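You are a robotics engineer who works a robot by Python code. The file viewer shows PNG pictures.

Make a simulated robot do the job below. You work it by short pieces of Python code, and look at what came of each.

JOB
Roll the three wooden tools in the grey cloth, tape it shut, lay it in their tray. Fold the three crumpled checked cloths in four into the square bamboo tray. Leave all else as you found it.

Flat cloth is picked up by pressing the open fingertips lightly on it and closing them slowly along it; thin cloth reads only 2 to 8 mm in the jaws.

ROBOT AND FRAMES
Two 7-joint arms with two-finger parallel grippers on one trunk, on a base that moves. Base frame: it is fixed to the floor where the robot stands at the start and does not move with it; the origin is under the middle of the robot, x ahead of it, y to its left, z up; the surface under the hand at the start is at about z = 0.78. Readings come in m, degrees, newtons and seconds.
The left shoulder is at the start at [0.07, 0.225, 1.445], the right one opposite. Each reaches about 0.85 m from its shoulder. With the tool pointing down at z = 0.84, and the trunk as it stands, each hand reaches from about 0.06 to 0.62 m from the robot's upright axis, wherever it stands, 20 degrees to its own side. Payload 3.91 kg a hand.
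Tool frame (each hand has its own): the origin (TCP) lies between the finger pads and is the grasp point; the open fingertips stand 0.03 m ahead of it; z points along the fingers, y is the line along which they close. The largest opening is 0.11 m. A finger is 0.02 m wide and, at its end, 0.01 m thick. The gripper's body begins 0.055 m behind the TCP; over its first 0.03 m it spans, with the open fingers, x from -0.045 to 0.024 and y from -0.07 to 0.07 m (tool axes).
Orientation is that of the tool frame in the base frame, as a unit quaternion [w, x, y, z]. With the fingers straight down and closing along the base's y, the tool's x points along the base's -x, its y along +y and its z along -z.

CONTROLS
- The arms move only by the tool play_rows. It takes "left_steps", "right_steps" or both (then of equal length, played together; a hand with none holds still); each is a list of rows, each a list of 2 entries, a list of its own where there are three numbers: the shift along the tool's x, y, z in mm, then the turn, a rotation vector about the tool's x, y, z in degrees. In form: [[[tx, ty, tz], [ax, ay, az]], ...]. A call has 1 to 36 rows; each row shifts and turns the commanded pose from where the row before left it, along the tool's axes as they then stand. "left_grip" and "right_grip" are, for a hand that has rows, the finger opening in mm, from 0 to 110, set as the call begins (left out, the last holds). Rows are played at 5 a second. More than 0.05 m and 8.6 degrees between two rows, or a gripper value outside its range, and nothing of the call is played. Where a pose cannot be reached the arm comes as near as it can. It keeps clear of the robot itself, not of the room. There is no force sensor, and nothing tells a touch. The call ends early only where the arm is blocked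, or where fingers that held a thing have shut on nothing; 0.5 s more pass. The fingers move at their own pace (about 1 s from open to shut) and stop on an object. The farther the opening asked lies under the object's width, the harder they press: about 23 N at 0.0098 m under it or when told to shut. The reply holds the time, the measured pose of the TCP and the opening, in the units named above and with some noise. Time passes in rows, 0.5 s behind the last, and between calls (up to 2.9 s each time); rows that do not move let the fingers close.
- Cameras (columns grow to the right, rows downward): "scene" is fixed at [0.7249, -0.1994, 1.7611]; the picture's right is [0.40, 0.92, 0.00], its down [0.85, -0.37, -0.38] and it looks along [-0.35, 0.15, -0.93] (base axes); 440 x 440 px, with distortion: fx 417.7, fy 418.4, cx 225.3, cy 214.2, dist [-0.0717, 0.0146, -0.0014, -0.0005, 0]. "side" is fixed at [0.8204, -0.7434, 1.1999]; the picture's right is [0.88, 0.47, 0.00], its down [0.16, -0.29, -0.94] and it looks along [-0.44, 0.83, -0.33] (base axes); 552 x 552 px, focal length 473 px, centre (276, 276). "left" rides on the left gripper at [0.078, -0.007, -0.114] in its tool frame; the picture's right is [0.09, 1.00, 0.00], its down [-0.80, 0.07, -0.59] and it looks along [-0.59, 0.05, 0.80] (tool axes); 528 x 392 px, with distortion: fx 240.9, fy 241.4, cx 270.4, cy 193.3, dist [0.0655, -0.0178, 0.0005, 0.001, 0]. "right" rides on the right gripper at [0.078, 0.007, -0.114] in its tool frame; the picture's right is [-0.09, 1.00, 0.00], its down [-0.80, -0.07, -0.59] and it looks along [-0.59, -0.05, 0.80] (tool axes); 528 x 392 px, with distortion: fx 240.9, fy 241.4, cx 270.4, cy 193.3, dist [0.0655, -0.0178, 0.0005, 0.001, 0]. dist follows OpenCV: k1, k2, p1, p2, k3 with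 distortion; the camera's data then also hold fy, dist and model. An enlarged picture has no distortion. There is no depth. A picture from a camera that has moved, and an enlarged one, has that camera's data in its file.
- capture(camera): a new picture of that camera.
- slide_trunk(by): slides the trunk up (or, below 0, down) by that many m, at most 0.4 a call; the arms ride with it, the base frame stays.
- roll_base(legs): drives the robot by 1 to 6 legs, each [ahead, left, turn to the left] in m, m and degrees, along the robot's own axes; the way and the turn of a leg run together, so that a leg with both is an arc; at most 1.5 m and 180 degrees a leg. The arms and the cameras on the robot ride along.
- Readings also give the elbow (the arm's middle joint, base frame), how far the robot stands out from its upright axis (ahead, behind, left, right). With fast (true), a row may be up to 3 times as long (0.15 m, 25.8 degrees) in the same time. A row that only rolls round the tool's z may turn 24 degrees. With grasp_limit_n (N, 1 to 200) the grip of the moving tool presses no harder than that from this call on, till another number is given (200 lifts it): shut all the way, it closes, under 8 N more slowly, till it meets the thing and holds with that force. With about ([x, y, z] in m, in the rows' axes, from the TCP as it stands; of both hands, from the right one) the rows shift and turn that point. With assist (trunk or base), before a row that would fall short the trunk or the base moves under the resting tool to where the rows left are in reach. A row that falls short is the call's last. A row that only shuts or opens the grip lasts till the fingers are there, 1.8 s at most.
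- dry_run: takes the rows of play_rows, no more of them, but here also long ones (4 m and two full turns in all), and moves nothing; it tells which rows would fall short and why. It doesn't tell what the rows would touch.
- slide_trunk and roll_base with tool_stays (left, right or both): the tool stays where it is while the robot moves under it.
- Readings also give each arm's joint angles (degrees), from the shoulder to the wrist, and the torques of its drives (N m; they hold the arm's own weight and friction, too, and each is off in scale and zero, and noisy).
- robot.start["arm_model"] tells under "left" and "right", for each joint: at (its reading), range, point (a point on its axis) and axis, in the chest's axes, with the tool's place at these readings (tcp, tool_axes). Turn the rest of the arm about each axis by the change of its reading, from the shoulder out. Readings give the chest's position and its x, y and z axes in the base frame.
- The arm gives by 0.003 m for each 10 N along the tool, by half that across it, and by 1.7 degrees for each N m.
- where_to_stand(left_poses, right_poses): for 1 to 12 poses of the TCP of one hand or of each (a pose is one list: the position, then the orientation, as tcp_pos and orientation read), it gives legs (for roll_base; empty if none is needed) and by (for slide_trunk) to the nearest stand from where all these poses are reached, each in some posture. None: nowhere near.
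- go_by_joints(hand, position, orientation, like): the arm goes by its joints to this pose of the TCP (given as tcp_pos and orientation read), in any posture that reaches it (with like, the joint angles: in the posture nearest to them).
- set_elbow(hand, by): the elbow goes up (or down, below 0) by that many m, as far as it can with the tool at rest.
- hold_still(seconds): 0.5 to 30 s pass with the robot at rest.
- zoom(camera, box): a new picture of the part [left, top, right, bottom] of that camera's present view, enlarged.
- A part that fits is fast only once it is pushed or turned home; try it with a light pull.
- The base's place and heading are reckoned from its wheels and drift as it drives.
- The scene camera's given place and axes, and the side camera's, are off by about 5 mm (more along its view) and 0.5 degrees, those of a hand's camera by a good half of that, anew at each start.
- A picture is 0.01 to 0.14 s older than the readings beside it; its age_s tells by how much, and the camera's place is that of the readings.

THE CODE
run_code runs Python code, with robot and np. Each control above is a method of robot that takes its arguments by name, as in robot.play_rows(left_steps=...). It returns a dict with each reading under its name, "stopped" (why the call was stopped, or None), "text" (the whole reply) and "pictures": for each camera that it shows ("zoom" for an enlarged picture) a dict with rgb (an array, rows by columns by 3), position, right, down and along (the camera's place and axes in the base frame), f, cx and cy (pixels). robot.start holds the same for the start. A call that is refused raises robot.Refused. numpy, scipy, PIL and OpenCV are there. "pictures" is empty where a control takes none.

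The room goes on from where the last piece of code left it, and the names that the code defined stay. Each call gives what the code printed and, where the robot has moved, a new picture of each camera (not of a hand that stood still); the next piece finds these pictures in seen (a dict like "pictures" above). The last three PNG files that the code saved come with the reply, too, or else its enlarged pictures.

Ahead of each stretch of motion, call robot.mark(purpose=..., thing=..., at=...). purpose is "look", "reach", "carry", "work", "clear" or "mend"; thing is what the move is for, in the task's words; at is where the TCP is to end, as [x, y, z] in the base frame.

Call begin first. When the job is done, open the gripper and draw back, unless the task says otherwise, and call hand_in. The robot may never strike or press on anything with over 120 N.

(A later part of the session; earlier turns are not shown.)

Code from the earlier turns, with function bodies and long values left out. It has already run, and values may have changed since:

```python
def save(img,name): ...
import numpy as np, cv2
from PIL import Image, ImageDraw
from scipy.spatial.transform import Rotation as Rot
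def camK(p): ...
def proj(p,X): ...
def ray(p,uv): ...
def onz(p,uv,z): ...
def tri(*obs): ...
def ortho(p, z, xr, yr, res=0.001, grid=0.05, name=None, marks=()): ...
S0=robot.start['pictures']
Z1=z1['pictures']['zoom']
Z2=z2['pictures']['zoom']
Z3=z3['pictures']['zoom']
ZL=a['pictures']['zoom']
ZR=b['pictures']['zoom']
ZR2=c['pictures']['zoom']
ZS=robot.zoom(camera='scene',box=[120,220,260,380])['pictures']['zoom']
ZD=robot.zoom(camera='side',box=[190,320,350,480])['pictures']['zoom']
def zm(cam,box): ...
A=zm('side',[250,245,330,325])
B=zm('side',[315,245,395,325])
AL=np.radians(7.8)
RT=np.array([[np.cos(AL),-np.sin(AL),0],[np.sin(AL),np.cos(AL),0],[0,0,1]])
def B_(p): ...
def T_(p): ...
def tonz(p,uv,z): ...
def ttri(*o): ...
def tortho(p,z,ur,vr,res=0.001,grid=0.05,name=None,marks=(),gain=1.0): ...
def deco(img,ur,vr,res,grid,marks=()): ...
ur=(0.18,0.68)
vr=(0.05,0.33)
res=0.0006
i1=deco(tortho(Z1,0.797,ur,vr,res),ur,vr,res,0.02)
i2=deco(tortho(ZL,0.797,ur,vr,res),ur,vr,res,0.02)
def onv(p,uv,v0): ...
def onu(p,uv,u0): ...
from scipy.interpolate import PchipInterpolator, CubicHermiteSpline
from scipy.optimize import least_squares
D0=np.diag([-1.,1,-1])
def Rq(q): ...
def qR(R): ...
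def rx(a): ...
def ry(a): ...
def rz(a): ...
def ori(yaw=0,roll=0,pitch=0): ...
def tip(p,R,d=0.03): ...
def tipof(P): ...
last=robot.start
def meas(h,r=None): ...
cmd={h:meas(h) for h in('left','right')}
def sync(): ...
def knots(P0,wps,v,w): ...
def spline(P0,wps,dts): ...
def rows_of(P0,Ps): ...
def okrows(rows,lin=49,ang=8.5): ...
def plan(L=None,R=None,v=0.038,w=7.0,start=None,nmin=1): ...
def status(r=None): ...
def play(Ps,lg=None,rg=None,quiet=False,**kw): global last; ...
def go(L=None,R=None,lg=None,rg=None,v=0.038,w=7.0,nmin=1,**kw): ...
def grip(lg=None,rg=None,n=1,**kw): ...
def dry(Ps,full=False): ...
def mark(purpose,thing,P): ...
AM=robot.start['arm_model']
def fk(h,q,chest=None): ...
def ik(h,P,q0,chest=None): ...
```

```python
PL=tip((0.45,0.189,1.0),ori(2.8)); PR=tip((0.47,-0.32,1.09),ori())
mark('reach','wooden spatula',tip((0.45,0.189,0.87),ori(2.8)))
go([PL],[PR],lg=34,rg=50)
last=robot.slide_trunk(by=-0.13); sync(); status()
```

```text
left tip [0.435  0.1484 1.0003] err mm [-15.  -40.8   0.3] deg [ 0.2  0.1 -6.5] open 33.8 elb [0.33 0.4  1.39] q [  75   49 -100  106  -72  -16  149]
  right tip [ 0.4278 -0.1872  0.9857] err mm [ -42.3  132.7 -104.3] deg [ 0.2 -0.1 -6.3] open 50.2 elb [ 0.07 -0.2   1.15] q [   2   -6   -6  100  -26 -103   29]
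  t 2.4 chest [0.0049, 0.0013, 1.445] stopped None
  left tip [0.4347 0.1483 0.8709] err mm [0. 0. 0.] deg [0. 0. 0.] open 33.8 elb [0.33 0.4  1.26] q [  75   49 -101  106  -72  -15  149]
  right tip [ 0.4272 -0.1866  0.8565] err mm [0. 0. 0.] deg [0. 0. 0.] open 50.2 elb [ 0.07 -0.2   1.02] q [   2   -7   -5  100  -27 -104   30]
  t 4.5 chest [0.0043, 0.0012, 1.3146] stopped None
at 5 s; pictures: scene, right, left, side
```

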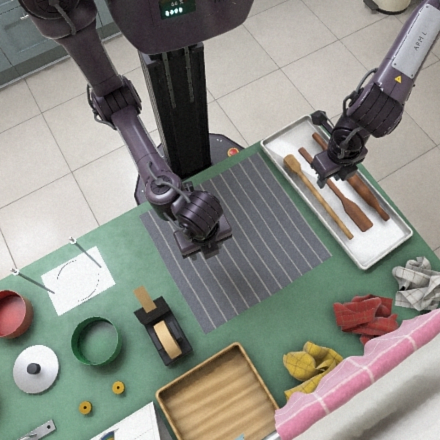

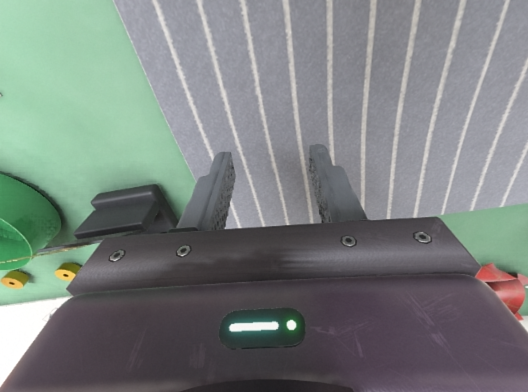

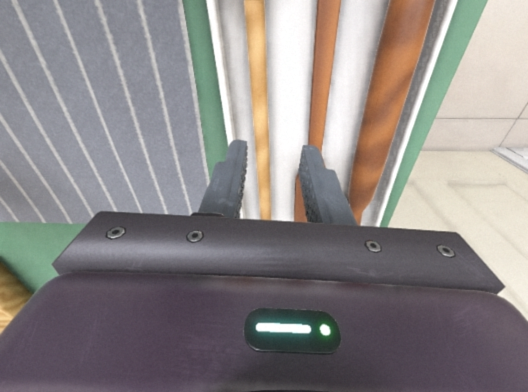

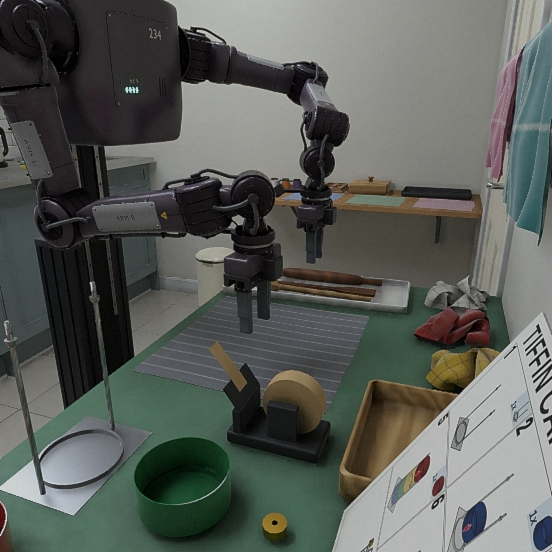

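```python
def play(Ps,lg=None,rg=None,quiet=False,check=True,tol=12,**kw):
    global last
    n=len(next(iter(Ps.values()))); k=int(np.ceil(n/36)); step=int(np.ceil(n/k))
    if check and n>1:
        idx=sorted(set(np.linspace(0,n-1,min(n,36)).round().astype(int)))
        r=robot.dry_run(**{h+'_steps':rows_of(cmd[h],[Ps[h][i] for i in idx]) for h in Ps})
        if 'every row is in reach' not in r['text'] or 'short' in r['text']: raise RuntimeError('DRY: '+r['text'])
    for i in range(0,n,step):
        args={h+'_steps':rows_of(cmd[h],Ps[h][i:i+step]) for h in Ps}
        if i==0:
            if lg is not None: args['left_grip']=lg
            if rg is not None: args['right_grip']=rg
        last=robot.play_rows(**args,**kw)
        for h in Ps: cmd[h]=Ps[h][i:i+step][-1]
        bad=any(np.linalg.norm(meas(h)[0]-cmd[h][0])*1000>tol for h in Ps)
        if last['stopped'] or bad or 'short' in last['text']:
            print('PROBLEM',last['text']); status(); sync(); raise RuntimeError('stopped')
    if not quiet: status()
    return last
print(last['text'])
r=dry(plan([tip((0.45,0.189,0.85),ori(2.8))],[tip((0.44,-0.22,0.94),ori(-3)),tip((0.47,-0.32,0.96),ori())]))
print(r.keys())
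r=dry(plan(None,[tip((0.44,-0.22,0.94),ori(-3,0,10)),tip((0.47,-0.32,0.96),ori(0,0,20))]))
print(ttri((S0['scene'],(71,240)),(S0['side'],(93,283))))
```

```text
time_s: 4.5
left_tcp_pos: [0.4106, 0.2058, 0.9009]
left_orientation: [-0.001, -0.036, 0.999, 0.002]
left_opening: 0.0338
left_joint angles: [75.3, 49.2, -100.6, 106.0, -71.6, -15.3, 149.3]
left_joint torques: [13.41, 1.71, 7.23, 1.44, -0.1, -0.02, -0.11]
left_elbow: [0.273, 0.439, 1.258]
right_tcp_pos: [0.4485, -0.127, 0.8865]
right_orientation: [0.001, -0.013, 1.0, 0.002]
right_opening: 0.0502
right_joint angles: [2.1, -6.7, -5.0, 99.8, -27.3, -103.7, 30.4]
right_joint torques: [9.36, -2.29, -1.43, 7.23, -0.17, 0.08, -0.07]
right_elbow: [0.101, -0.188, 1.018]
trunk travel left (down, up): [-0.81, 0.13]
robot x, y, heading: [0.0003, 0.0036, -0.0]
stands out: [0.5, 0.26, 0.51, 0.28]
chest position: [0.0043, 0.0012, 1.3146]
chest axes: [[1.0, 0.0, -0.0033], [0.0, 1.0, -0.0009], [0.0033, 0.0009, 1.0]]
right hand would fall short: row 1, 2, 3, 4, 5, 6, 7 (row 1: the arm would meet the robot's body; short by 0.021 m and 1.0 degrees; another posture of the arm reaches the last pose; with assist the robot looks for a place from which the rows are in reach)
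dict_keys(['stopped', 'text', 'right hand would fall short', 'pictures'])
right hand would fall short: row 1, 2, 3 (row 1: the arm would meet the robot's body; short by 0.02 m and 2.0 degrees; another posture of the arm reaches the last pose; with assist the robot looks for a place from which the rows are in reach)
(array([ 0.3166, -0.4175,  1.0005]), [0.8, 0.8])
at 5 s; pictures: scene, side
```

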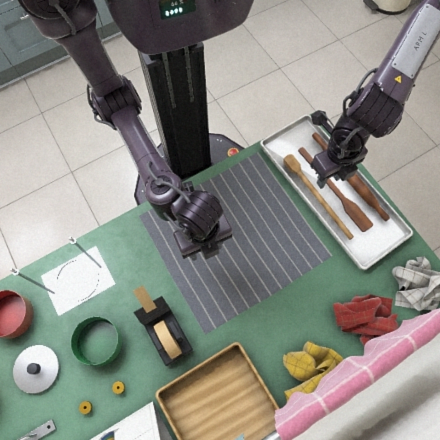

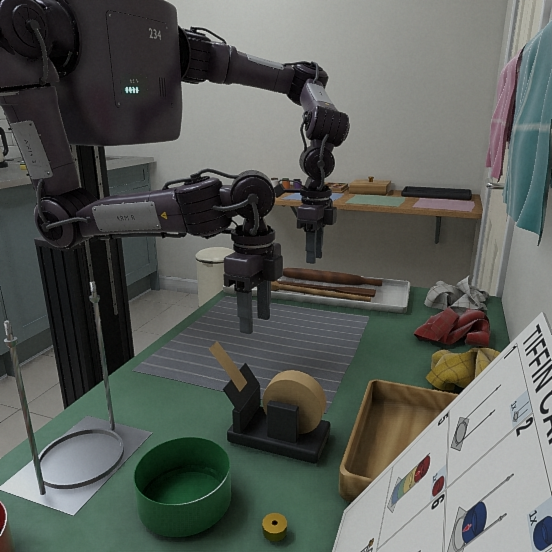

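```python
def ikfree(h,P,q0,fix=None,chest=None):
    q0=np.array(q0,float)
    def res(q):
        p,R,pts=fk(h,q,chest); r=np.r_[(p-P[0])*1000,np.degrees(Rot.from_matrix(R@P[1].T).as_rotvec())*3,(q-q0)*0.002]
        return np.r_[r,(q[2]-fix)] if fix is not None else r
    s=least_squares(res,q0); return s.x
q=np.array(last['right_joint angles'])
for j3 in range(-5,126,10):
    q=ikfree('right',cmd['right'],q,j3); print(np.round(q).astype(int),np.round(fk('right',q)[2][3],2))
PR=tip((0.47,-0.32,0.96),ori())
qg,e=ik('right',PR,[70,45,100,100,65,-15,-140]); print(qg,e)
q0=np.array(last['right_joint angles'])
for s in np.linspace(0,1,11):
    p,R,pts=fk('right',q0+(qg-q0)*s); print(np.round(p+R[:,2]*0.03,3),np.round(R[:,2],2),np.round(pts[3],2))
```

```text
[   3   -7   -5   99  -27 -103   31] [ 0.08 -0.2   1.02]
[   6  -13    5   95  -55 -107   48] [ 0.1  -0.17  1.03]
[  10  -20   15   91  -76 -112   61] [ 0.12 -0.14  1.04]
[  15  -27   25   87  -90 -120   68] [ 0.14 -0.12  1.06]
[  19  -32   35   84 -100 -127   71] [ 0.16 -0.1   1.08]
[  24  -37   45   82 -106 -135   71] [ 0.17 -0.08  1.09]
[  30  -40   55   80 -112 -141   71] [ 0.19 -0.07  1.11]
[  35  -43   65   79 -116 -147   69] [ 0.2  -0.06  1.13]
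[  41  -45   75   77 -120 -153   68] [ 0.22 -0.06  1.15]
[  47  -45   85   76 -124 -158   66] [ 0.23 -0.06  1.16]
[  53  -45   95   75 -128 -164   64] [ 0.24 -0.06  1.18]
[  59  -45  105   73 -132 -169   61] [ 0.25 -0.06  1.19]
[  64  -43  115   72 -136 -174   58] [ 0.27 -0.07  1.21]
[  70  -41  125   71 -140 -179   54] [ 0.28 -0.08  1.22]
[ 116.0783  -20.      144.       92.1145   49.3292   23.365  -165.6186] 14.743093193201359
[ 0.423 -0.187  0.858] [ 0.  0. -1.] [ 0.07 -0.2   1.02]
[ 0.542 -0.279  0.939] [ 0.38  0.06 -0.93] [ 0.13 -0.21  1.03]
[ 0.611 -0.399  1.042] [ 0.69 -0.04 -0.72] [ 0.18 -0.21  1.05]
[ 0.618 -0.53   1.135] [ 0.84 -0.27 -0.47] [ 0.23 -0.22  1.08]
[ 0.571 -0.649  1.186] [ 0.8  -0.53 -0.28] [ 0.27 -0.22  1.12]
[ 0.499 -0.73   1.178] [ 0.61 -0.75 -0.25] [ 0.3  -0.22  1.17]
[ 0.437 -0.754  1.117] [ 0.39 -0.84 -0.39] [ 0.32 -0.21  1.22]
[ 0.41  -0.713  1.033] [ 0.22 -0.76 -0.62] [ 0.33 -0.21  1.27]
[ 0.421 -0.615  0.963] [ 0.12 -0.53 -0.84] [ 0.34 -0.2   1.32]
[ 0.45  -0.476  0.936] [ 0.06 -0.22 -0.97] [ 0.33 -0.19  1.38]
[ 0.472 -0.325  0.959] [-0.02  0.07 -1.  ] [ 0.31 -0.18  1.43]
at 5 s; pictures: none, as the robot has not moved
```

```python
q=np.array(last['right_joint angles'])
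for j3 in range(-5,-126,-10):
    q=ikfree('right',cmd['right'],q,j3); print(np.round(q).astype(int),np.round(fk('right',q)[2][3],2))
qg,e=ik('right',PR,[75,49,-100,100,70,-15,-140]); print(qg,e)
q0=np.array(last['right_joint angles'])
for s in np.linspace(0,1,11):
    p,R,pts=fk('right',q0+(qg-q0)*s); print(np.round(p+R[:,2]*0.03,3),np.round(R[:,2],2),np.round(pts[3],2))
```

```text
[   3   -7   -5   99  -27 -103   31] [ 0.08 -0.2   1.02]
[   3    0  -15  100    2 -103   11] [ 0.07 -0.23  1.02]
[   6    5  -25   98   31 -104   -8] [ 0.09 -0.26  1.02]
[  12    9  -35   95   58 -107  -25] [ 0.11 -0.28  1.03]
[  19   13  -45   90   78 -113  -37] [ 0.14 -0.3   1.04]
[  26   17  -55   87   92 -121  -43] [ 0.17 -0.32  1.06]
[  33   20  -65   84  101 -129  -45] [ 0.19 -0.34  1.08]
[  40   22  -75   82  108 -136  -46] [ 0.21 -0.35  1.1 ]
[  46   23  -85   80  114 -144  -45] [ 0.23 -0.36  1.12]
[  52   23  -95   78  119 -151  -43] [ 0.25 -0.36  1.14]
[  58   22 -105   76  124 -158  -40] [ 0.26 -0.36  1.16]
[  64   20 -115   74  129 -165  -37] [ 0.28 -0.35  1.18]
[  70   17 -125   72  135 -173  -33] [ 0.29 -0.34  1.2 ]
[  70.9305   15.5543 -144.        5.       81.      112.     -121.5173] 103.2533407475888
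[ 0.423 -0.187  0.858] [ 0.  0. -1.] [ 0.07 -0.2   1.02]
[ 0.514 -0.094  0.858] [ 0.29  0.12 -0.95] [ 0.11 -0.21  1.02]
[ 0.581 -0.024  0.864] [ 0.54  0.19 -0.82] [ 0.14 -0.22  1.03]
[0.63  0.018 0.875] [ 0.75  0.24 -0.62] [ 0.17 -0.24  1.04]
[0.664 0.033 0.896] [ 0.89  0.31 -0.34] [ 0.19 -0.25  1.06]
[0.676 0.032 0.927] [ 0.89  0.44 -0.05] [ 0.22 -0.26  1.08]
[0.661 0.023 0.959] [0.73 0.66 0.16] [ 0.24 -0.28  1.1 ]
[0.62  0.    0.971] [0.42 0.89 0.17] [ 0.26 -0.29  1.12]
[ 0.569 -0.056  0.956] [ 0.05  0.99 -0.1 ] [ 0.28 -0.31  1.15]
[ 0.529 -0.165  0.933] [-0.24  0.81 -0.53] [ 0.29 -0.32  1.17]
[ 0.516 -0.327  0.947] [-0.34  0.32 -0.89] [ 0.3  -0.34  1.2 ]
at 5 s; pictures: none, as the robot has not moved
```

```python
def _rod(a,th):
    K=np.array([[0,-a[2],a[1]],[a[2],0,-a[0]],[-a[1],a[0],0]]); return np.eye(3)+np.sin(th)*K+(1-np.cos(th))*K@K
_AM={h:(np.array(AM[h]['point']),np.array(AM[h]['axis'])/np.linalg.norm(AM[h]['axis'],axis=1)[:,None],np.array(AM[h]['at'])) for h in AM}
def fkj(h,q,chest=None):
    Pn,Ax,at=_AM[h]; m=AM[h]; R=np.eye(3);t=np.zeros(3);pts=[];axs=[]
    for i in range(7):
        p=R@Pn[i]+t; a=R@Ax[i]; pts.append(p); axs.append(a)
        Q=_rod(a,np.radians(q[i]-at[i])); R=Q@R; t=Q@(t-p)+p
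    c=np.array(chest if chest is not None else last['chest position']); C=RT.T@np.array(last['chest axes']).T; c=T_(c)
    return C@(R@np.array(m['tcp'])+t)+c, C@R@np.array(m['tool_axes']).T, np.array(pts)@C.T+c, np.array(axs)@C.T
def fk(h,q,chest=None): return fkj(h,q,chest)[:3]
def ik(h,P,q0,chest=None,marg=3,it=60):
    lo,hi=np.array(AM[h]['range']).T; lo=lo+marg;hi=hi-marg; q=np.clip(np.array(q0,float),lo,hi)
    for k in range(it):
        p,R,pts,axs=fkj(h,q,chest)
        e=np.r_[P[0]-p,Rot.from_matrix(P[1]@R.T).as_rotvec()*0.2]
        if np.linalg.norm(e)<2e-4: break
        J=np.vstack([np.cross(axs,p-pts).T,axs.T*0.2])
        for _ in range(2):
            dq=np.degrees(J.T@np.linalg.solve(J@J.T+1e-4*np.eye(6),e))
            blk=((q<=lo)&(dq<0))|((q>=hi)&(dq>0))
            if not blk.any(): break
            J=J*(~blk)
        dq*=min(1,15/max(1e-9,np.abs(dq).max())); q=np.clip(q+dq,lo,hi)
    return q,np.linalg.norm(e)*1000
rng=np.random.default_rng(0)
def allik(h,P,n=40,chest=None):
    lo,hi=np.array(AM[h]['range']).T; out=[]
    for i in range(n):
        q,e=ik(h,P,lo+(hi-lo)*rng.random(7),chest)
        if e<1 and all(np.abs(q-o).max()>20 for o in out): out.append(q)
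    return sorted(out,key=lambda q:q[2])
for P in (PR,tip((0.5,-0.255,0.78),ori()),tip((0.5,-0.07,0.79),ori(0,-30)),tip((0.35,-0.15,0.78),ori())):
    print(tipof(P))
    for q in allik('right',P,80): print('  ',np.round(q).astype(int),np.round(fk('right',q)[2][3],2))
print('left')
for q in allik('left',cmd['left'],80): print('  ',np.round(q).astype(int),np.round(fk('left',q)[2][3],2))
```

```text
[ 0.47 -0.32  0.96]
   [ 117   34 -144   95  -50   19  139] [ 0.25 -0.42  1.42]
   [  96   45 -110   90  -74    4  127] [ 0.23 -0.46  1.33]
[ 0.5   -0.255  0.78 ]
   [  84   18 -135   66  -44   11  137] [ 0.31 -0.35  1.27]
   [  69   25 -103   61  -62   -6  119] [ 0.28 -0.38  1.21]
   [ 57  26 -78  57 -70 -22 106] [ 0.26 -0.38  1.17]
   [ 46  23 -53  55 -75 -41  95] [ 0.23 -0.36  1.13]
   [ 30  11 -15  56 -72 -72  71] [ 0.2  -0.31  1.07]
   [ 20  -6  -8  66  46 -85 -44] [ 0.16 -0.21  1.04]
   [ 17  -3  -7  71  19 -88 -20] [ 0.15 -0.23  1.03]
   [ 23   5  -3  63 -55 -83  48] [ 0.17 -0.27  1.05]
   [ 17   0  -3  71 -18 -88  13] [ 0.14 -0.25  1.03]
   [ 31 -20  14  55  75 -65 -84] [ 0.21 -0.16  1.08]
[ 0.5  -0.07  0.79]
   [ 37 -20 -58  32  38 -91   8] [ 0.23 -0.14  1.1 ]
   [ 36 -14 -56  41   9 -95  33] [ 0.23 -0.17  1.09]
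   [ 46 -18 -51  27 -46 -88  82] [ 0.26 -0.16  1.13]
   [ 39 -14 -51  38 -26 -93  63] [ 0.24 -0.17  1.1 ]
[ 0.35 -0.15  0.78]
   [  69   28 -112   96  -60  -21  148] [ 0.27 -0.39  1.21]
   [ 53  32 -90  94 -71 -32 139] [ 0.23 -0.4   1.15]
   [ 35  30 -65  92 -81 -46 130] [ 0.18 -0.38  1.1 ]
   [  1   3 -38  92  81 -93 -50] [ 0.06 -0.24  1.01]
   [ -8   5 -30 100  35 -91 -12] [ 0.01 -0.25  1.02]
   [-10   4 -23 102   2 -91  13] [ 0.   -0.24  1.02]
   [ -9   2 -14 100 -36 -91  42] [ 0.01 -0.23  1.02]
   [ -2  -2  -7  92 -79 -92  78] [ 0.05 -0.22  1.01]
left
   [  98   41 -132  108  -54   -4  158] [0.36 0.36 1.34]
   [ 62  49 -84 103 -79 -21 145] [0.31 0.4  1.22]
   [   4   19  -28  107   60 -112  -26] [0.15 0.3  1.03]
   [  -2   12  -18  110   37 -108  -13] [0.12 0.27 1.02]
   [  -6    3   -6  111    7 -106    4] [0.09 0.23 1.01]
   [   1  -19   21  107  -60 -112   41] [0.11 0.12 1.03]
at 5 s; pictures: none, as the robot has not moved
```

```python
q0=np.array(last['right_joint angles'])
for PRx in (tip((0.47,-0.32,0.97),ori()),tip((0.47,-0.30,0.98),ori())):
  qg,e=ik('right',PRx,[96,45,-110,90,-74,4,127]); print(qg,e)
  for s in np.linspace(0,1,11):
    p,R,pts=fk('right',q0+(qg-q0)*s); print(np.round(p+R[:,2]*0.03,3),np.round(R[:,2],2),'elb',np.round(pts[3],2),'wr',np.round(pts[5],2))
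```

```text
[  96.9758   45.5747 -109.6519   90.8988  -75.2745    4.6468  127.2815] 0.08360308727606974
[ 0.423 -0.187  0.858] [ 0.  0. -1.] elb [ 0.07 -0.2   1.02] wr [ 0.42 -0.19  1.08]
[ 0.512 -0.146  0.918] [ 0.31 -0.01 -0.95] elb [ 0.12 -0.23  1.03] wr [ 0.44 -0.14  1.13]
[ 0.567 -0.095  0.975] [ 0.54  0.05 -0.84] elb [ 0.16 -0.26  1.04] wr [ 0.45 -0.11  1.16]
[ 0.59  -0.045  1.014] [ 0.65  0.15 -0.74] elb [ 0.2  -0.29  1.07] wr [ 0.45 -0.08  1.18]
[ 0.592 -0.011  1.027] [ 0.67  0.25 -0.7 ] elb [ 0.23 -0.32  1.1 ] wr [ 0.44 -0.07  1.18]
[ 0.583 -0.004  1.017] [ 0.62  0.31 -0.71] elb [ 0.25 -0.35  1.14] wr [ 0.45 -0.07  1.17]
[ 0.57  -0.028  0.994] [ 0.54  0.31 -0.78] elb [ 0.27 -0.37  1.18] wr [ 0.45 -0.1   1.17]
[ 0.555 -0.081  0.97 ] [ 0.43  0.25 -0.87] elb [ 0.27 -0.4   1.22] wr [ 0.46 -0.14  1.16]
[ 0.536 -0.156  0.956] [ 0.3   0.15 -0.94] elb [ 0.27 -0.42  1.26] wr [ 0.47 -0.19  1.16]
[ 0.509 -0.24   0.956] [ 0.16  0.05 -0.99] elb [ 0.25 -0.44  1.3 ] wr [ 0.47 -0.25  1.17]
[ 0.47 -0.32  0.97] [ 0. -0. -1.] elb [ 0.23 -0.46  1.34] wr [ 0.47 -0.32  1.19]
[  97.6119   43.7818 -108.5194   92.3122  -76.5599    4.9611  130.4197] 0.005314652731522206
[ 0.423 -0.187  0.858] [ 0.  0. -1.] elb [ 0.07 -0.2   1.02] wr [ 0.42 -0.19  1.08]
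[ 0.513 -0.145  0.92 ] [ 0.32 -0.01 -0.95] elb [ 0.12 -0.23  1.03] wr [ 0.44 -0.14  1.13]
[ 0.568 -0.092  0.98 ] [ 0.54  0.06 -0.84] elb [ 0.16 -0.26  1.04] wr [ 0.45 -0.1   1.16]
[ 0.591 -0.041  1.021] [ 0.66  0.16 -0.73] elb [ 0.2  -0.29  1.07] wr [ 0.45 -0.08  1.18]
[ 0.591 -0.004  1.037] [ 0.68  0.27 -0.68] elb [ 0.23 -0.32  1.1 ] wr [ 0.44 -0.06  1.19]
[0.58  0.008 1.029] [ 0.63  0.34 -0.7 ] elb [ 0.25 -0.34  1.14] wr [ 0.44 -0.07  1.18]
[ 0.566 -0.013  1.006] [ 0.54  0.34 -0.77] elb [ 0.27 -0.37  1.18] wr [ 0.45 -0.09  1.18]
[ 0.551 -0.064  0.982] [ 0.43  0.28 -0.86] elb [ 0.27 -0.39  1.22] wr [ 0.46 -0.12  1.17]
[ 0.533 -0.137  0.967] [ 0.3   0.17 -0.94] elb [ 0.27 -0.42  1.26] wr [ 0.47 -0.17  1.17]
[ 0.507 -0.22   0.966] [ 0.16  0.07 -0.99] elb [ 0.26 -0.44  1.3 ] wr [ 0.47 -0.23  1.18]
[ 0.47 -0.3   0.98] [ 0. -0. -1.] elb [ 0.24 -0.46  1.34] wr [ 0.47 -0.3   1.2 ]
at 5 s; pictures: none, as the robot has not moved
```

```python
PR=tip((0.47,-0.32,0.97),ori())
mark('clear','grey cloth',PR)
last=robot.go_by_joints(hand='right',position=[float(x) for x in B_(PR[0])],orientation=qR(RT@PR[1]),like=[97,45,-110,91,-75,4,127]); print(last['text']); sync(); status()
P=tip((0.45,0.189,0.835),ori(2.8)); mark('reach','wooden spatula',tip((0.45,0.189,0.789),ori(2.8)))
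go([P],lg=34)
```

```text
time_s: 9.5
left_tcp_pos: [0.4107, 0.2046, 0.9004]
left_orientation: [-0.001, -0.036, 0.999, 0.003]
left_opening: 0.0338
left_joint angles: [75.0, 49.3, -100.5, 106.0, -71.6, -15.5, 149.3]
left_joint torques: [13.71, 2.4, 7.09, 1.46, -0.19, 0.03, -0.09]
left_elbow: [0.273, 0.439, 1.258]
right_tcp_pos: [0.5092, -0.2529, 0.9999]
right_orientation: [0.002, -0.067, 0.998, 0.0]
right_opening: 0.0502
right_joint angles: [100.7, 45.7, -114.7, 93.5, -72.3, 6.1, 129.5]
right_joint torques: [15.96, -1.51, 7.44, -1.47, -0.24, -0.01, -0.05]
right_elbow: [0.29, -0.427, 1.349]
trunk travel left (down, up): [-0.81, 0.13]
robot x, y, heading: [0.0003, 0.0036, -0.0]
stands out: [0.56, 0.26, 0.51, 0.5]
chest position: [0.0056, -0.0002, 1.3155]
chest axes: [[1.0, 0.0, -0.0043], [0.0, 1.0, 0.0001], [0.0043, -0.0001, 1.0]]
  left tip [0.4346 0.1472 0.8704] err mm [0. 0. 0.] deg [0. 0. 0.] open 33.8 elb [0.33 0.4  1.26] q [  75   49 -100  106  -72  -16  149]
  right tip [ 0.4703 -0.3197  0.9699] err mm [0. 0. 0.] deg [0. 0. 0.] open 50.2 elb [ 0.23 -0.46  1.35] q [ 101   46 -115   94  -72    6  130]
  t 9.5 chest [0.0056, -0.0002, 1.3155] stopped None
  left tip [0.4503 0.1894 0.8344] err mm [ 0.2  0.7 -0.6] deg [-0.5 -0.1  0.1] open 33.8 elb [0.31 0.42 1.25] q [  71   54 -101  100  -65  -16  145]
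  right tip [ 0.4704 -0.3194  0.97  ] err mm [0.  0.3 0.1] deg [-0.  -0.1  0. ] open 50.2 elb [ 0.23 -0.46  1.35] q [ 101   46 -115   94  -72    6  130]
  t 10.6 chest [0.0056, 0.0002, 1.3155] stopped None
at 11 s; pictures: scene, right, left, side
```

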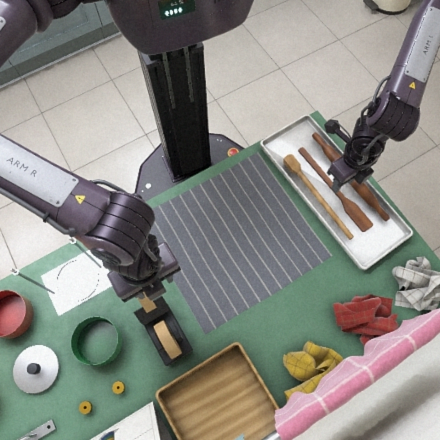

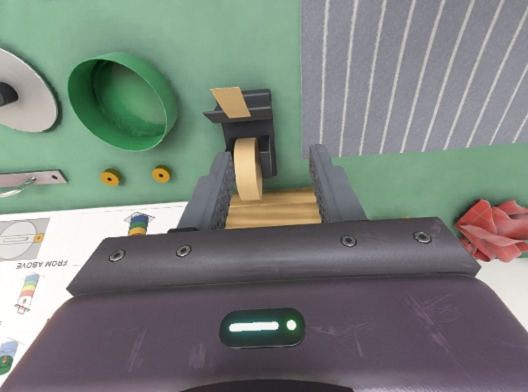

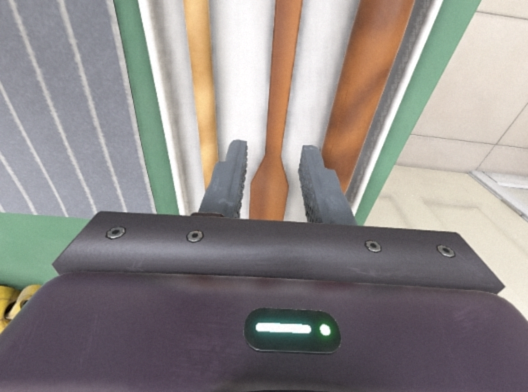

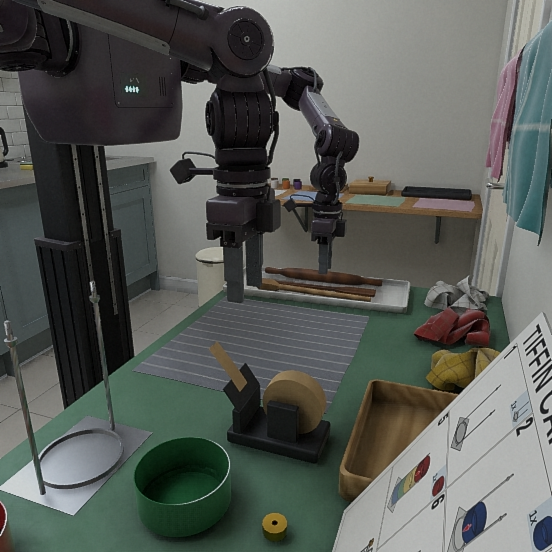

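```python
def cap(c): return robot.capture(camera=c)['pictures'][c]
def tproj(p,X): return proj(p,B_(np.atleast_2d(X)))
def fingerpts(h,r=None):
    r=r or last; p,R=meas(h,r); o=r[h+'_opening']/2
    return np.array([p+R@np.array([x,s*(o+d),0.03]) for s in(-1,1) for x in(0.01,-0.01) for d in(0,0.01)])
def draw(p,pts,col=(255,0,255),sc=1,r=2):
    img=cv2.resize(p['rgb'],None,fx=sc,fy=sc,interpolation=cv2.INTER_CUBIC)
    for u,v in tproj(p,pts): cv2.circle(img,(int(round((u+.5)*sc-.5)),int(round((v+.5)*sc-.5))),r,col,-1)
    return img
a=zm('left',[210,110,340,200]); b=zm('right',[200,110,350,200])
Image.fromarray(np.hstack([draw(a,fingerpts('left')),draw(b,fingerpts('right'))])).save('o1.png')
Lc=cap('left'); Lspat=Lc
ur=(0.36,0.6);vr=(0.09,0.30)
tortho(Lc,0.795,ur,vr,0.0003,0.01,'o2.png')
s=zm('side',[200,210,380,320]); Image.fromarray(draw(s,np.vstack([fingerpts('left'),fingerpts('right')]))).save('o3.png')
```

```text
at 11 s; pictures: o1.png, o2.png, o3.png
```

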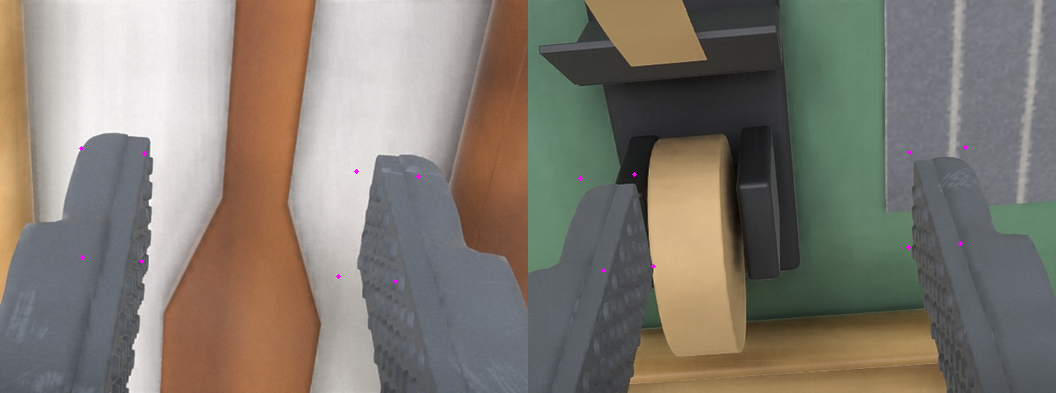

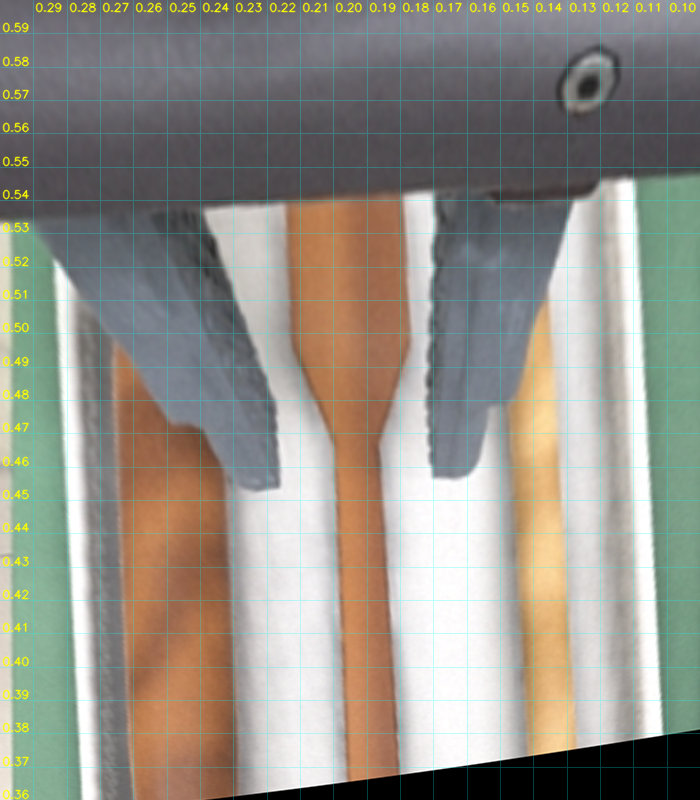

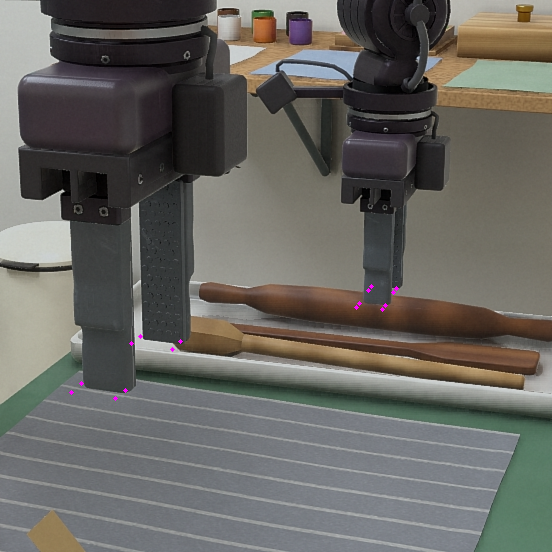

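```python
CORR={c:np.zeros(6) for c in('scene','side','left','right')}
def camK(p):
    K=np.array([[p['f'],0,p['cx']],[0,p.get('fy',p['f']),p['cy']],[0,0,1.]])
    d=np.array(p.get('dist',np.zeros(5)),float)
    R=np.array([p['right'],p['down'],p['along']],float); c=np.array(p['position'],float)
    k=CORR.get(p.get('cam'))
    if k is not None:
        c=c+R.T@k[:3]; R=Rot.from_rotvec(k[3:]).as_matrix()@R
    return K,d,R,c
def zm(cam,box):
    p=robot.zoom(camera=cam,box=[int(round(b)) for b in box])['pictures']['zoom']; p['cam']=cam; return p
def cap(c):
    p=robot.capture(camera=c)['pictures'][c]; p['cam']=c; return p
for c in S0: S0[c]['cam']=c
for p,c in((ZL,'left'),(ZR,'right'),(ZR2,'right'),(Z1,'scene'),(ZS,'scene'),(Z2,'side'),(ZD,'side'),(Z3,'side'),(s,'side'),(a,'left'),(b,'right'),(Lspat,'left')): p['cam']=c
a1,b1,s1=a,b,s
FPL,FPR=fingerpts('left'),fingerpts('right')
sc=zm('scene',[315,165,375,225]); sc2=zm('scene',[120,270,190,340]); rt=zm('right',[180,70,300,160])
Image.fromarray(draw(sc,FPL)).save('o1.png');Image.fromarray(draw(sc2,FPR)).save('o2.png');Image.fromarray(rt['rgb']).save('o3.png')
print(tproj(s1,FPR).round(),tproj(s1,FPL).round())
```

```text
[[ 81. 383.]
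 [ 71. 392.]
 [125. 390.]
 [115. 398.]
 [131. 343.]
 [140. 336.]
 [172. 349.]
 [180. 341.]] [[359. 303.]
 [356. 307.]
 [385. 305.]
 [382. 309.]
 [368. 290.]
 [371. 286.]
 [393. 292.]
 [396. 288.]]
at 11 s; pictures: o1.png, o2.png, o3.png
```

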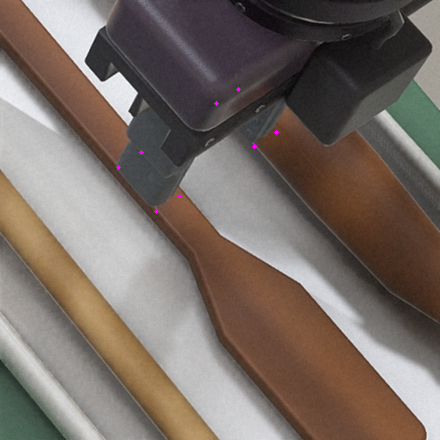

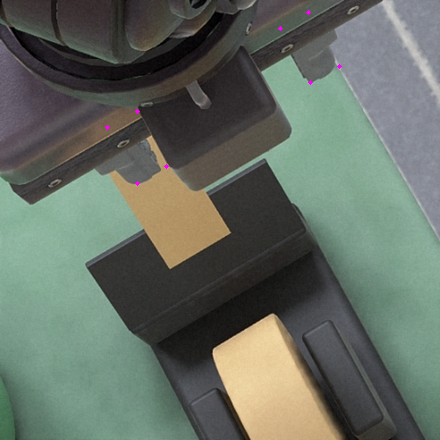

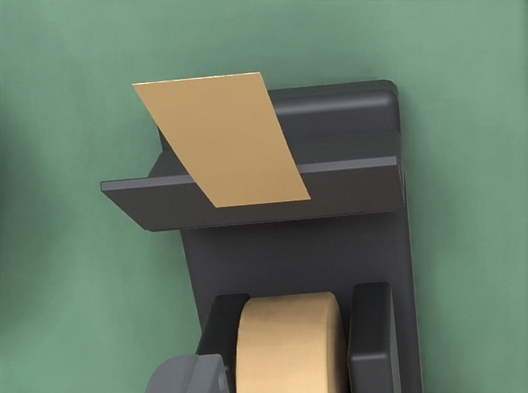

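```python
TR={'FL':[(ZL,(115,298)),(ZR2,(354,207)),(Z1,(198,366)),(Z2,(400,393)),(s1,(520,434))],
'FR':[(ZR,(422,236)),(ZS,(262,310)),(ZD,(471,322)),(b1,(359,212))],
'NL':[(Z1,(17,119)),(Z2,(40,341))],
'tipR':[(ZS,(66,191)),(ZD,(66,99)),(ZR,(52,206)),(rt,(132,84))],
'tipL':[(ZS,(93,178)),(ZD,(93,73)),(ZR,(100,197)),(rt,(261,72))],
'rootR':[(sc2,(170,268)),(ZD,(173,248)),(rt,(216,207))],
'rootL':[(sc2,(230,233)),(ZD,(197,215)),(rt,(310,199))],
'plR':[(sc2,(86,263)),(ZD,(113,238)),(rt,(101,184))],
'plL':[(sc2,(264,159)),(ZD,(192,148)),(rt,(396,158))]}
KN=[(a1,(150,138),FPL[0]),(a1,(379,156),FPL[4]),(b1,(107,184),FPR[0]),(b1,(388,159),FPR[4]),
(s1,(134,385),FPR[2]),(s1,(189,343),FPR[6]),(s1,(392,301),FPL[2]),(sc,(181,192),FPL[2]),(sc2,(164,168),FPR[2]),(sc2,(308,83),FPR[6])]
def BA():
    names=list(TR); X0=np.array([ttri(*TR[n])[0] for n in names]); cams=list(CORR)
    def res(x):
        for i,c in enumerate(cams): CORR[c]=x[6*i:6*i+6]
        X=x[24:].reshape(-1,3); r=[]
        for n,P in zip(names,X):
            for p,uv in TR[n]:
                c,v=ray(p,uv); d=B_(P)-c; r+=list((d-v*(d@v))/0.0007)
            if n in('FL','FR','NL'): r.append((P[2]-0.7812)/0.001)
        for p,uv,P in KN:
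            c,v=ray(p,uv); d=B_(P)-c; r+=list((d-v*(d@v))/0.0008)
        for i,c in enumerate(cams):
            k=1 if c in('scene','side') else 0.6
            r+=list(x[6*i:6*i+3]/(np.array([.004,.004,.006])*k))+list(x[6*i+3:6*i+6]/(np.radians(0.4)*k))
        return np.array(r)
    sol=least_squares(res,np.r_[np.concatenate([CORR[c] for c in cams]),X0.ravel()],x_scale=1e-3); res(sol.x)
    for c in cams: print(c,CORR[c][:3]*1000,np.degrees(CORR[c][3:]))
    for n in names: print(n,ttri(*TR[n]))
BA()
ur=(0.26,0.6);vr=(0.09,0.30);res=0.0004
Z1b=zm('scene',[275,125,400,250])
i1=deco(tortho(Z1b,0.798,ur,vr,res),ur,vr,res,0.02)
i2=deco(tortho(Lspat,0.798,ur,vr,res),ur,vr,res,0.02)
Image.fromarray(np.hstack([i1,i2])).save('o1.png')
print('neck L',ttri((a1,(289,203)),(sc,(222,237))),'shoulder L',ttri((a1,(320,324)),(sc,(301,283))))
print('neck R',ttri((a1,(222,197)),(sc,(193,259))),'shoulder R',ttri((a1,(164,312)),(sc,(221,329))))
```

```text
scene [ 0.8006 -1.9877  1.7801] [ 0.134   0.0258 -0.0843]
side [-3.6636  0.6409 -2.6299] [0.1595 0.1337 0.0842]
left [-1.7864  1.2547  4.0116] [0.0881 0.1829 0.0111]
right [-0.1105 -1.3123 -0.8028] [ 0.0029  0.2201 -0.0096]
FL (array([0.5779, 0.0795, 0.7814]), [0.3, 0.3, 0.6, 0.3, 0.1])
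FR (array([ 0.5767, -0.2804,  0.7809]), [0.4, 0.8, 0.4, 0.9])
NL (array([0.2402, 0.0787, 0.7817]), [0.3, 0.3])
tipR (array([ 0.4372, -0.3656,  0.9034]), [0.5, 0.1, 0.6, 0.8])
tipL (array([ 0.4377, -0.3428,  0.9031]), [0.9, 0.7, 0.2, 0.6])
rootR (array([ 0.4802, -0.3666,  0.8483]), [0.0, 0.1, 0.2])
rootL (array([ 0.4802, -0.343 ,  0.8487]), [0.3, 0.2, 0.1])
plR (array([ 0.4671, -0.3892,  0.8635]), [0.2, 0.2, 0.0])
plL (array([ 0.4676, -0.3201,  0.8637]), [0.2, 0.5, 0.3])
neck L (array([0.4721, 0.1984, 0.7903]), [0.6, 0.6]) shoulder L (array([0.5009, 0.2104, 0.7918]), [0.5, 0.5])
neck R (array([0.4733, 0.1846, 0.7895]), [0.3, 0.3]) shoulder R (array([0.5009, 0.1748, 0.7941]), [0.7, 0.7])
at 11 s; pictures: o1.png
```

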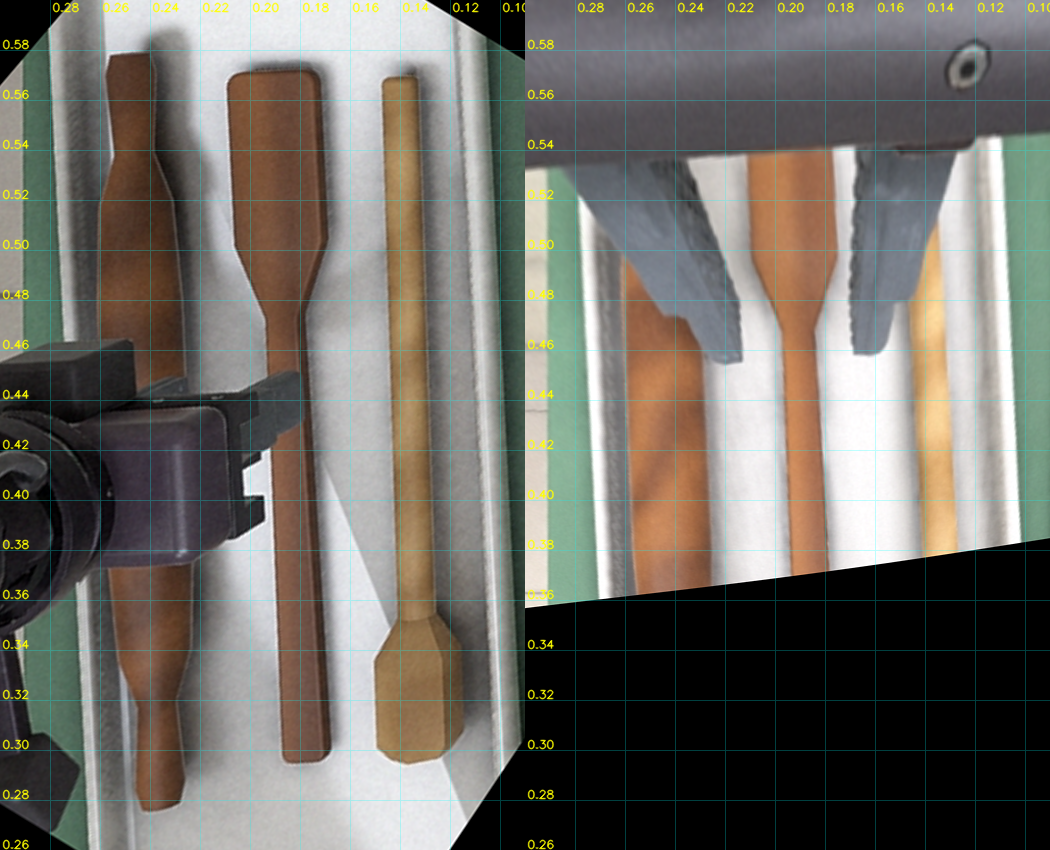

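```python
R1=ori(3.0)
go([tip((0.45,0.1897,0.788),R1)],v=0.02,quiet=True)
grip(lg=0)
```

```text
left tip [0.4512 0.1881 0.7939] err mm [ 1.1 -1.6  5.9] deg [-0.1 -0.2  0.3] open 0.0 elb [0.32 0.4  1.23] q [  68   50 -104   94  -59  -16  142]
  right tip [ 0.4694 -0.3207  0.97  ] err mm [-0.9 -1.   0.1] deg [-0.  -0.1  0. ] open 50.2 elb [ 0.23 -0.46  1.35] q [ 101   46 -115   93  -72    6  129]
  t 13.0 chest [0.0036, -0.0012, 1.3148] stopped None
at 13 s; pictures: scene, left, side
```

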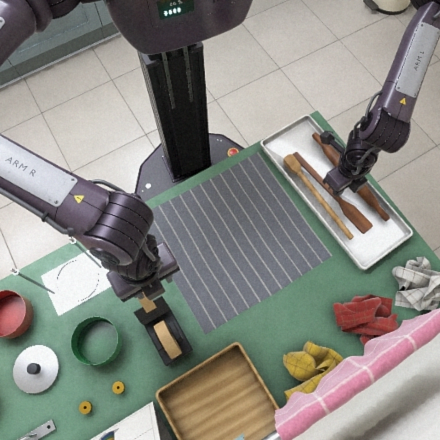

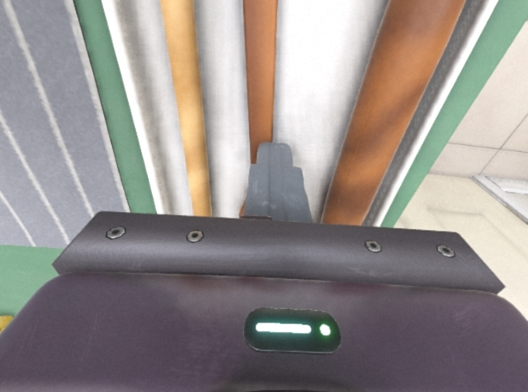

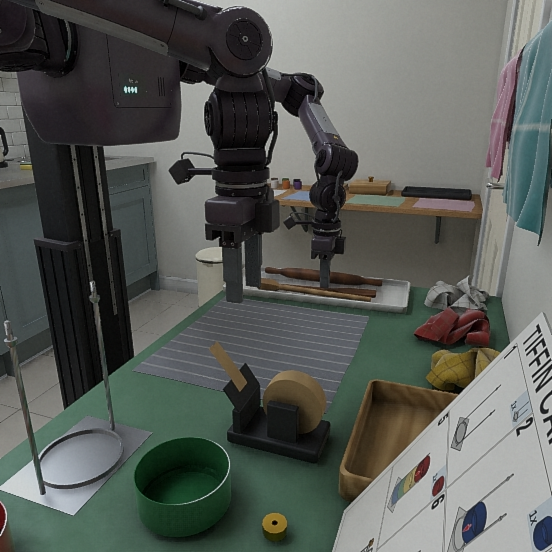

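```python
print(last['text'])
s=zm('side',[295,255,365,310]); a=zm('left',[210,90,340,190])
Image.fromarray(draw(s,fingerpts('left'))).save('o1.png');Image.fromarray(draw(a,fingerpts('left'))).save('o2.png')
Image.fromarray(zm('scene',[315,165,375,225])['rgb']).save('o3.png')
```

```text
time_s: 13.0
left_tcp_pos: [0.4214, 0.2476, 0.8239]
left_orientation: [0.002, -0.097, 0.995, -0.001]
left_opening: 0.0
left_joint angles: [67.6, 50.0, -103.8, 93.8, -59.2, -16.2, 142.1]
left_joint torques: [7.61, 3.52, 2.85, 0.1, 0.23, -0.09, -0.17]
left_elbow: [0.26, 0.442, 1.231]
right_tcp_pos: [0.5084, -0.254, 1.0]
right_orientation: [0.003, -0.067, 0.998, 0.0]
right_opening: 0.0502
right_joint angles: [100.7, 45.6, -114.7, 93.2, -72.3, 6.2, 129.3]
right_joint torques: [17.13, -0.44, 7.66, -1.15, -0.21, 0.0, -0.1]
right_elbow: [0.291, -0.427, 1.348]
left joints allow a turn about the tool's z of: [330.0, -30.0]
trunk travel left (down, up): [-0.81, 0.13]
robot x, y, heading: [0.0003, 0.0036, -0.0]
stands out: [0.56, 0.26, 0.52, 0.51]
chest position: [0.0036, -0.0012, 1.3148]
chest axes: [[1.0, -0.0001, -0.0026], [0.0001, 1.0, 0.0009], [0.0026, -0.0009, 1.0]]
at 13 s; pictures: o1.png, o2.png, o3.png
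```

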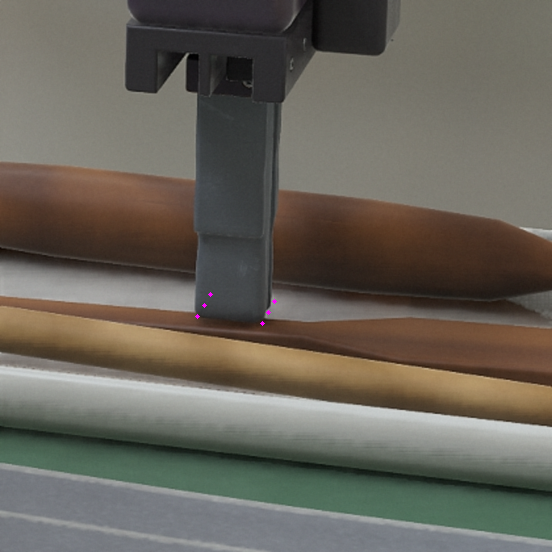

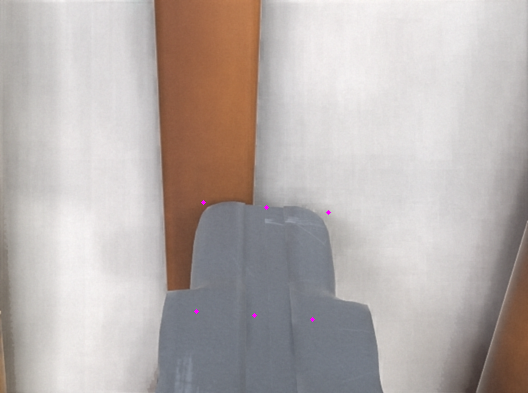

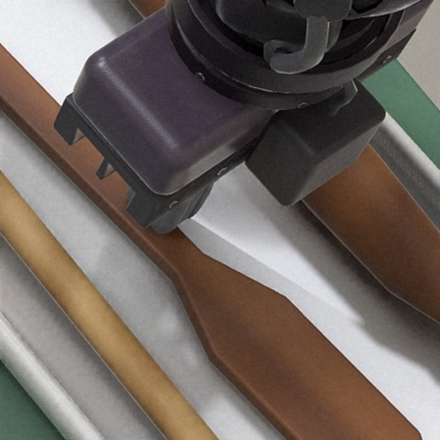

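```python
p1=tonz(a,(207,190),0.792);p2=tonz(a,(209,10),0.792); print(p1,p2,np.degrees(np.arctan2(p1[1]-p2[1],p1[0]-p2[0])))
sp=zm('scene',[275,125,400,250]); tortho(sp,0.792,(0.26,0.6),(0.09,0.30),0.0004,0.02,'o1.png')
```

```text
[0.4405 0.178  0.792 ] [0.4134 0.175  0.792 ] 6.264704982496515
at 13 s; pictures: o1.png
```

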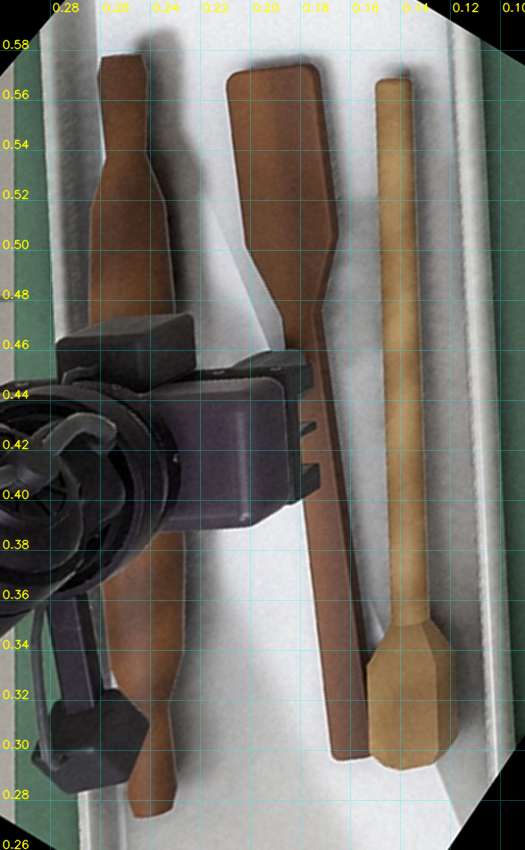

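```python
R1=ori(6.5)
mark('mend','wooden spatula',tip((0.45,0.179,0.784),R1))
go([tip((0.45,0.188,0.803),ori(3.5))],v=0.02,quiet=True)
go([tip((0.45,0.1795,0.803),R1),tip((0.45,0.179,0.7835),R1,)],lg=30,v=0.006)
print(last['left_joint torques'])
a=zm('left',[210,90,340,190]);s=zm('side',[295,255,365,310])
```

```text
left tip [0.45   0.1794 0.7933] err mm [-0.3  0.4  9.8] deg [-0.1 -0.6  0.1] open 30.8 elb [0.32 0.4  1.23] q [  66   49 -102   93  -60  -17  146]
  right tip [ 0.4682 -0.3203  0.9704] err mm [-2.1 -0.6  0.5] deg [-0.   0.   0.1] open 50.2 elb [ 0.23 -0.46  1.35] q [ 101   45 -115   93  -72    6  129]
  t 15.5 chest [0.0016, -0.0013, 1.3153] stopped None
[5.76, 1.67, 2.35, -0.5, 1.32, 0.03, -0.06]
at 16 s; pictures: scene, left, side, 048_zoom.png, 049_zoom.png
```

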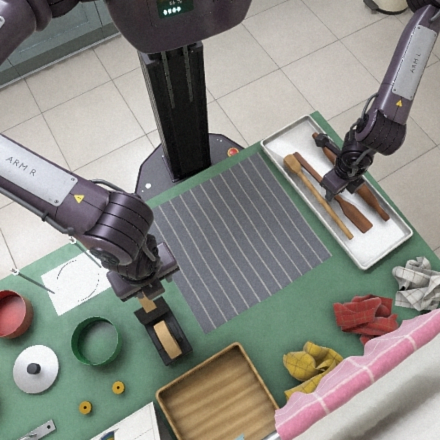

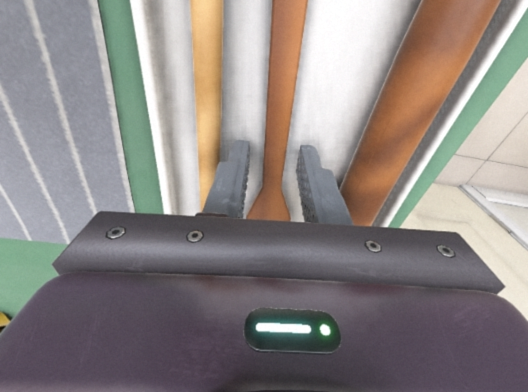

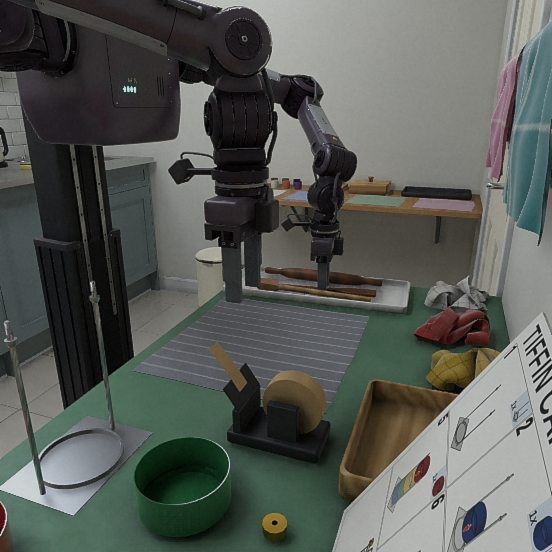

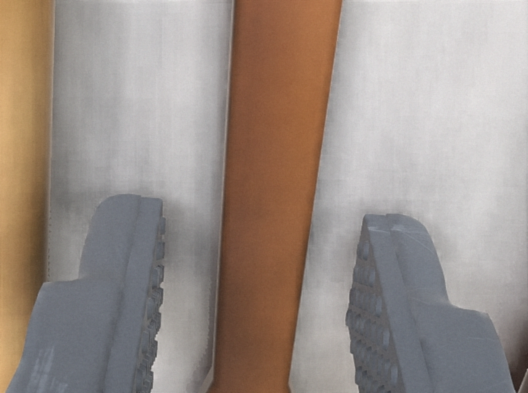

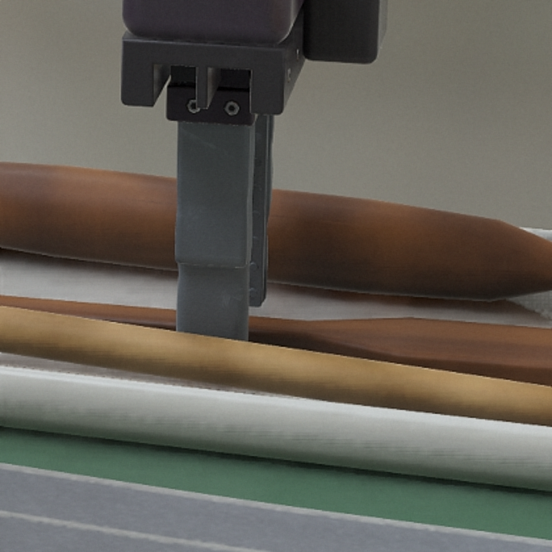

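```python
go([tip((0.45,0.182,0.798),R1)],v=0.02,quiet=True)
grip(lg=46,quiet=True)
go([tip((0.45,0.182,0.7865),R1)],v=0.008)
print(last['left_joint torques'])
a=zm('left',[200,90,350,190])
```

```text
left tip [0.4505 0.1828 0.7863] err mm [ 0.5  1.  -0.2] deg [-0.3  0.   0.1] open 46.0 elb [0.32 0.4  1.22] q [  66   49 -102   93  -59  -17  145]
  right tip [ 0.4703 -0.3196  0.9698] err mm [ 0.1  0.1 -0.1] deg [0.  0.1 0.1] open 50.2 elb [ 0.23 -0.46  1.35] q [ 101   46 -115   93  -72    6  129]
  t 18.3 chest [0.0056, 0.0001, 1.3147] stopped None
[13.56, 3.3, 6.72, 1.75, -0.06, -0.03, -0.1]
at 18 s; pictures: scene, left, side, 056_zoom.png
```

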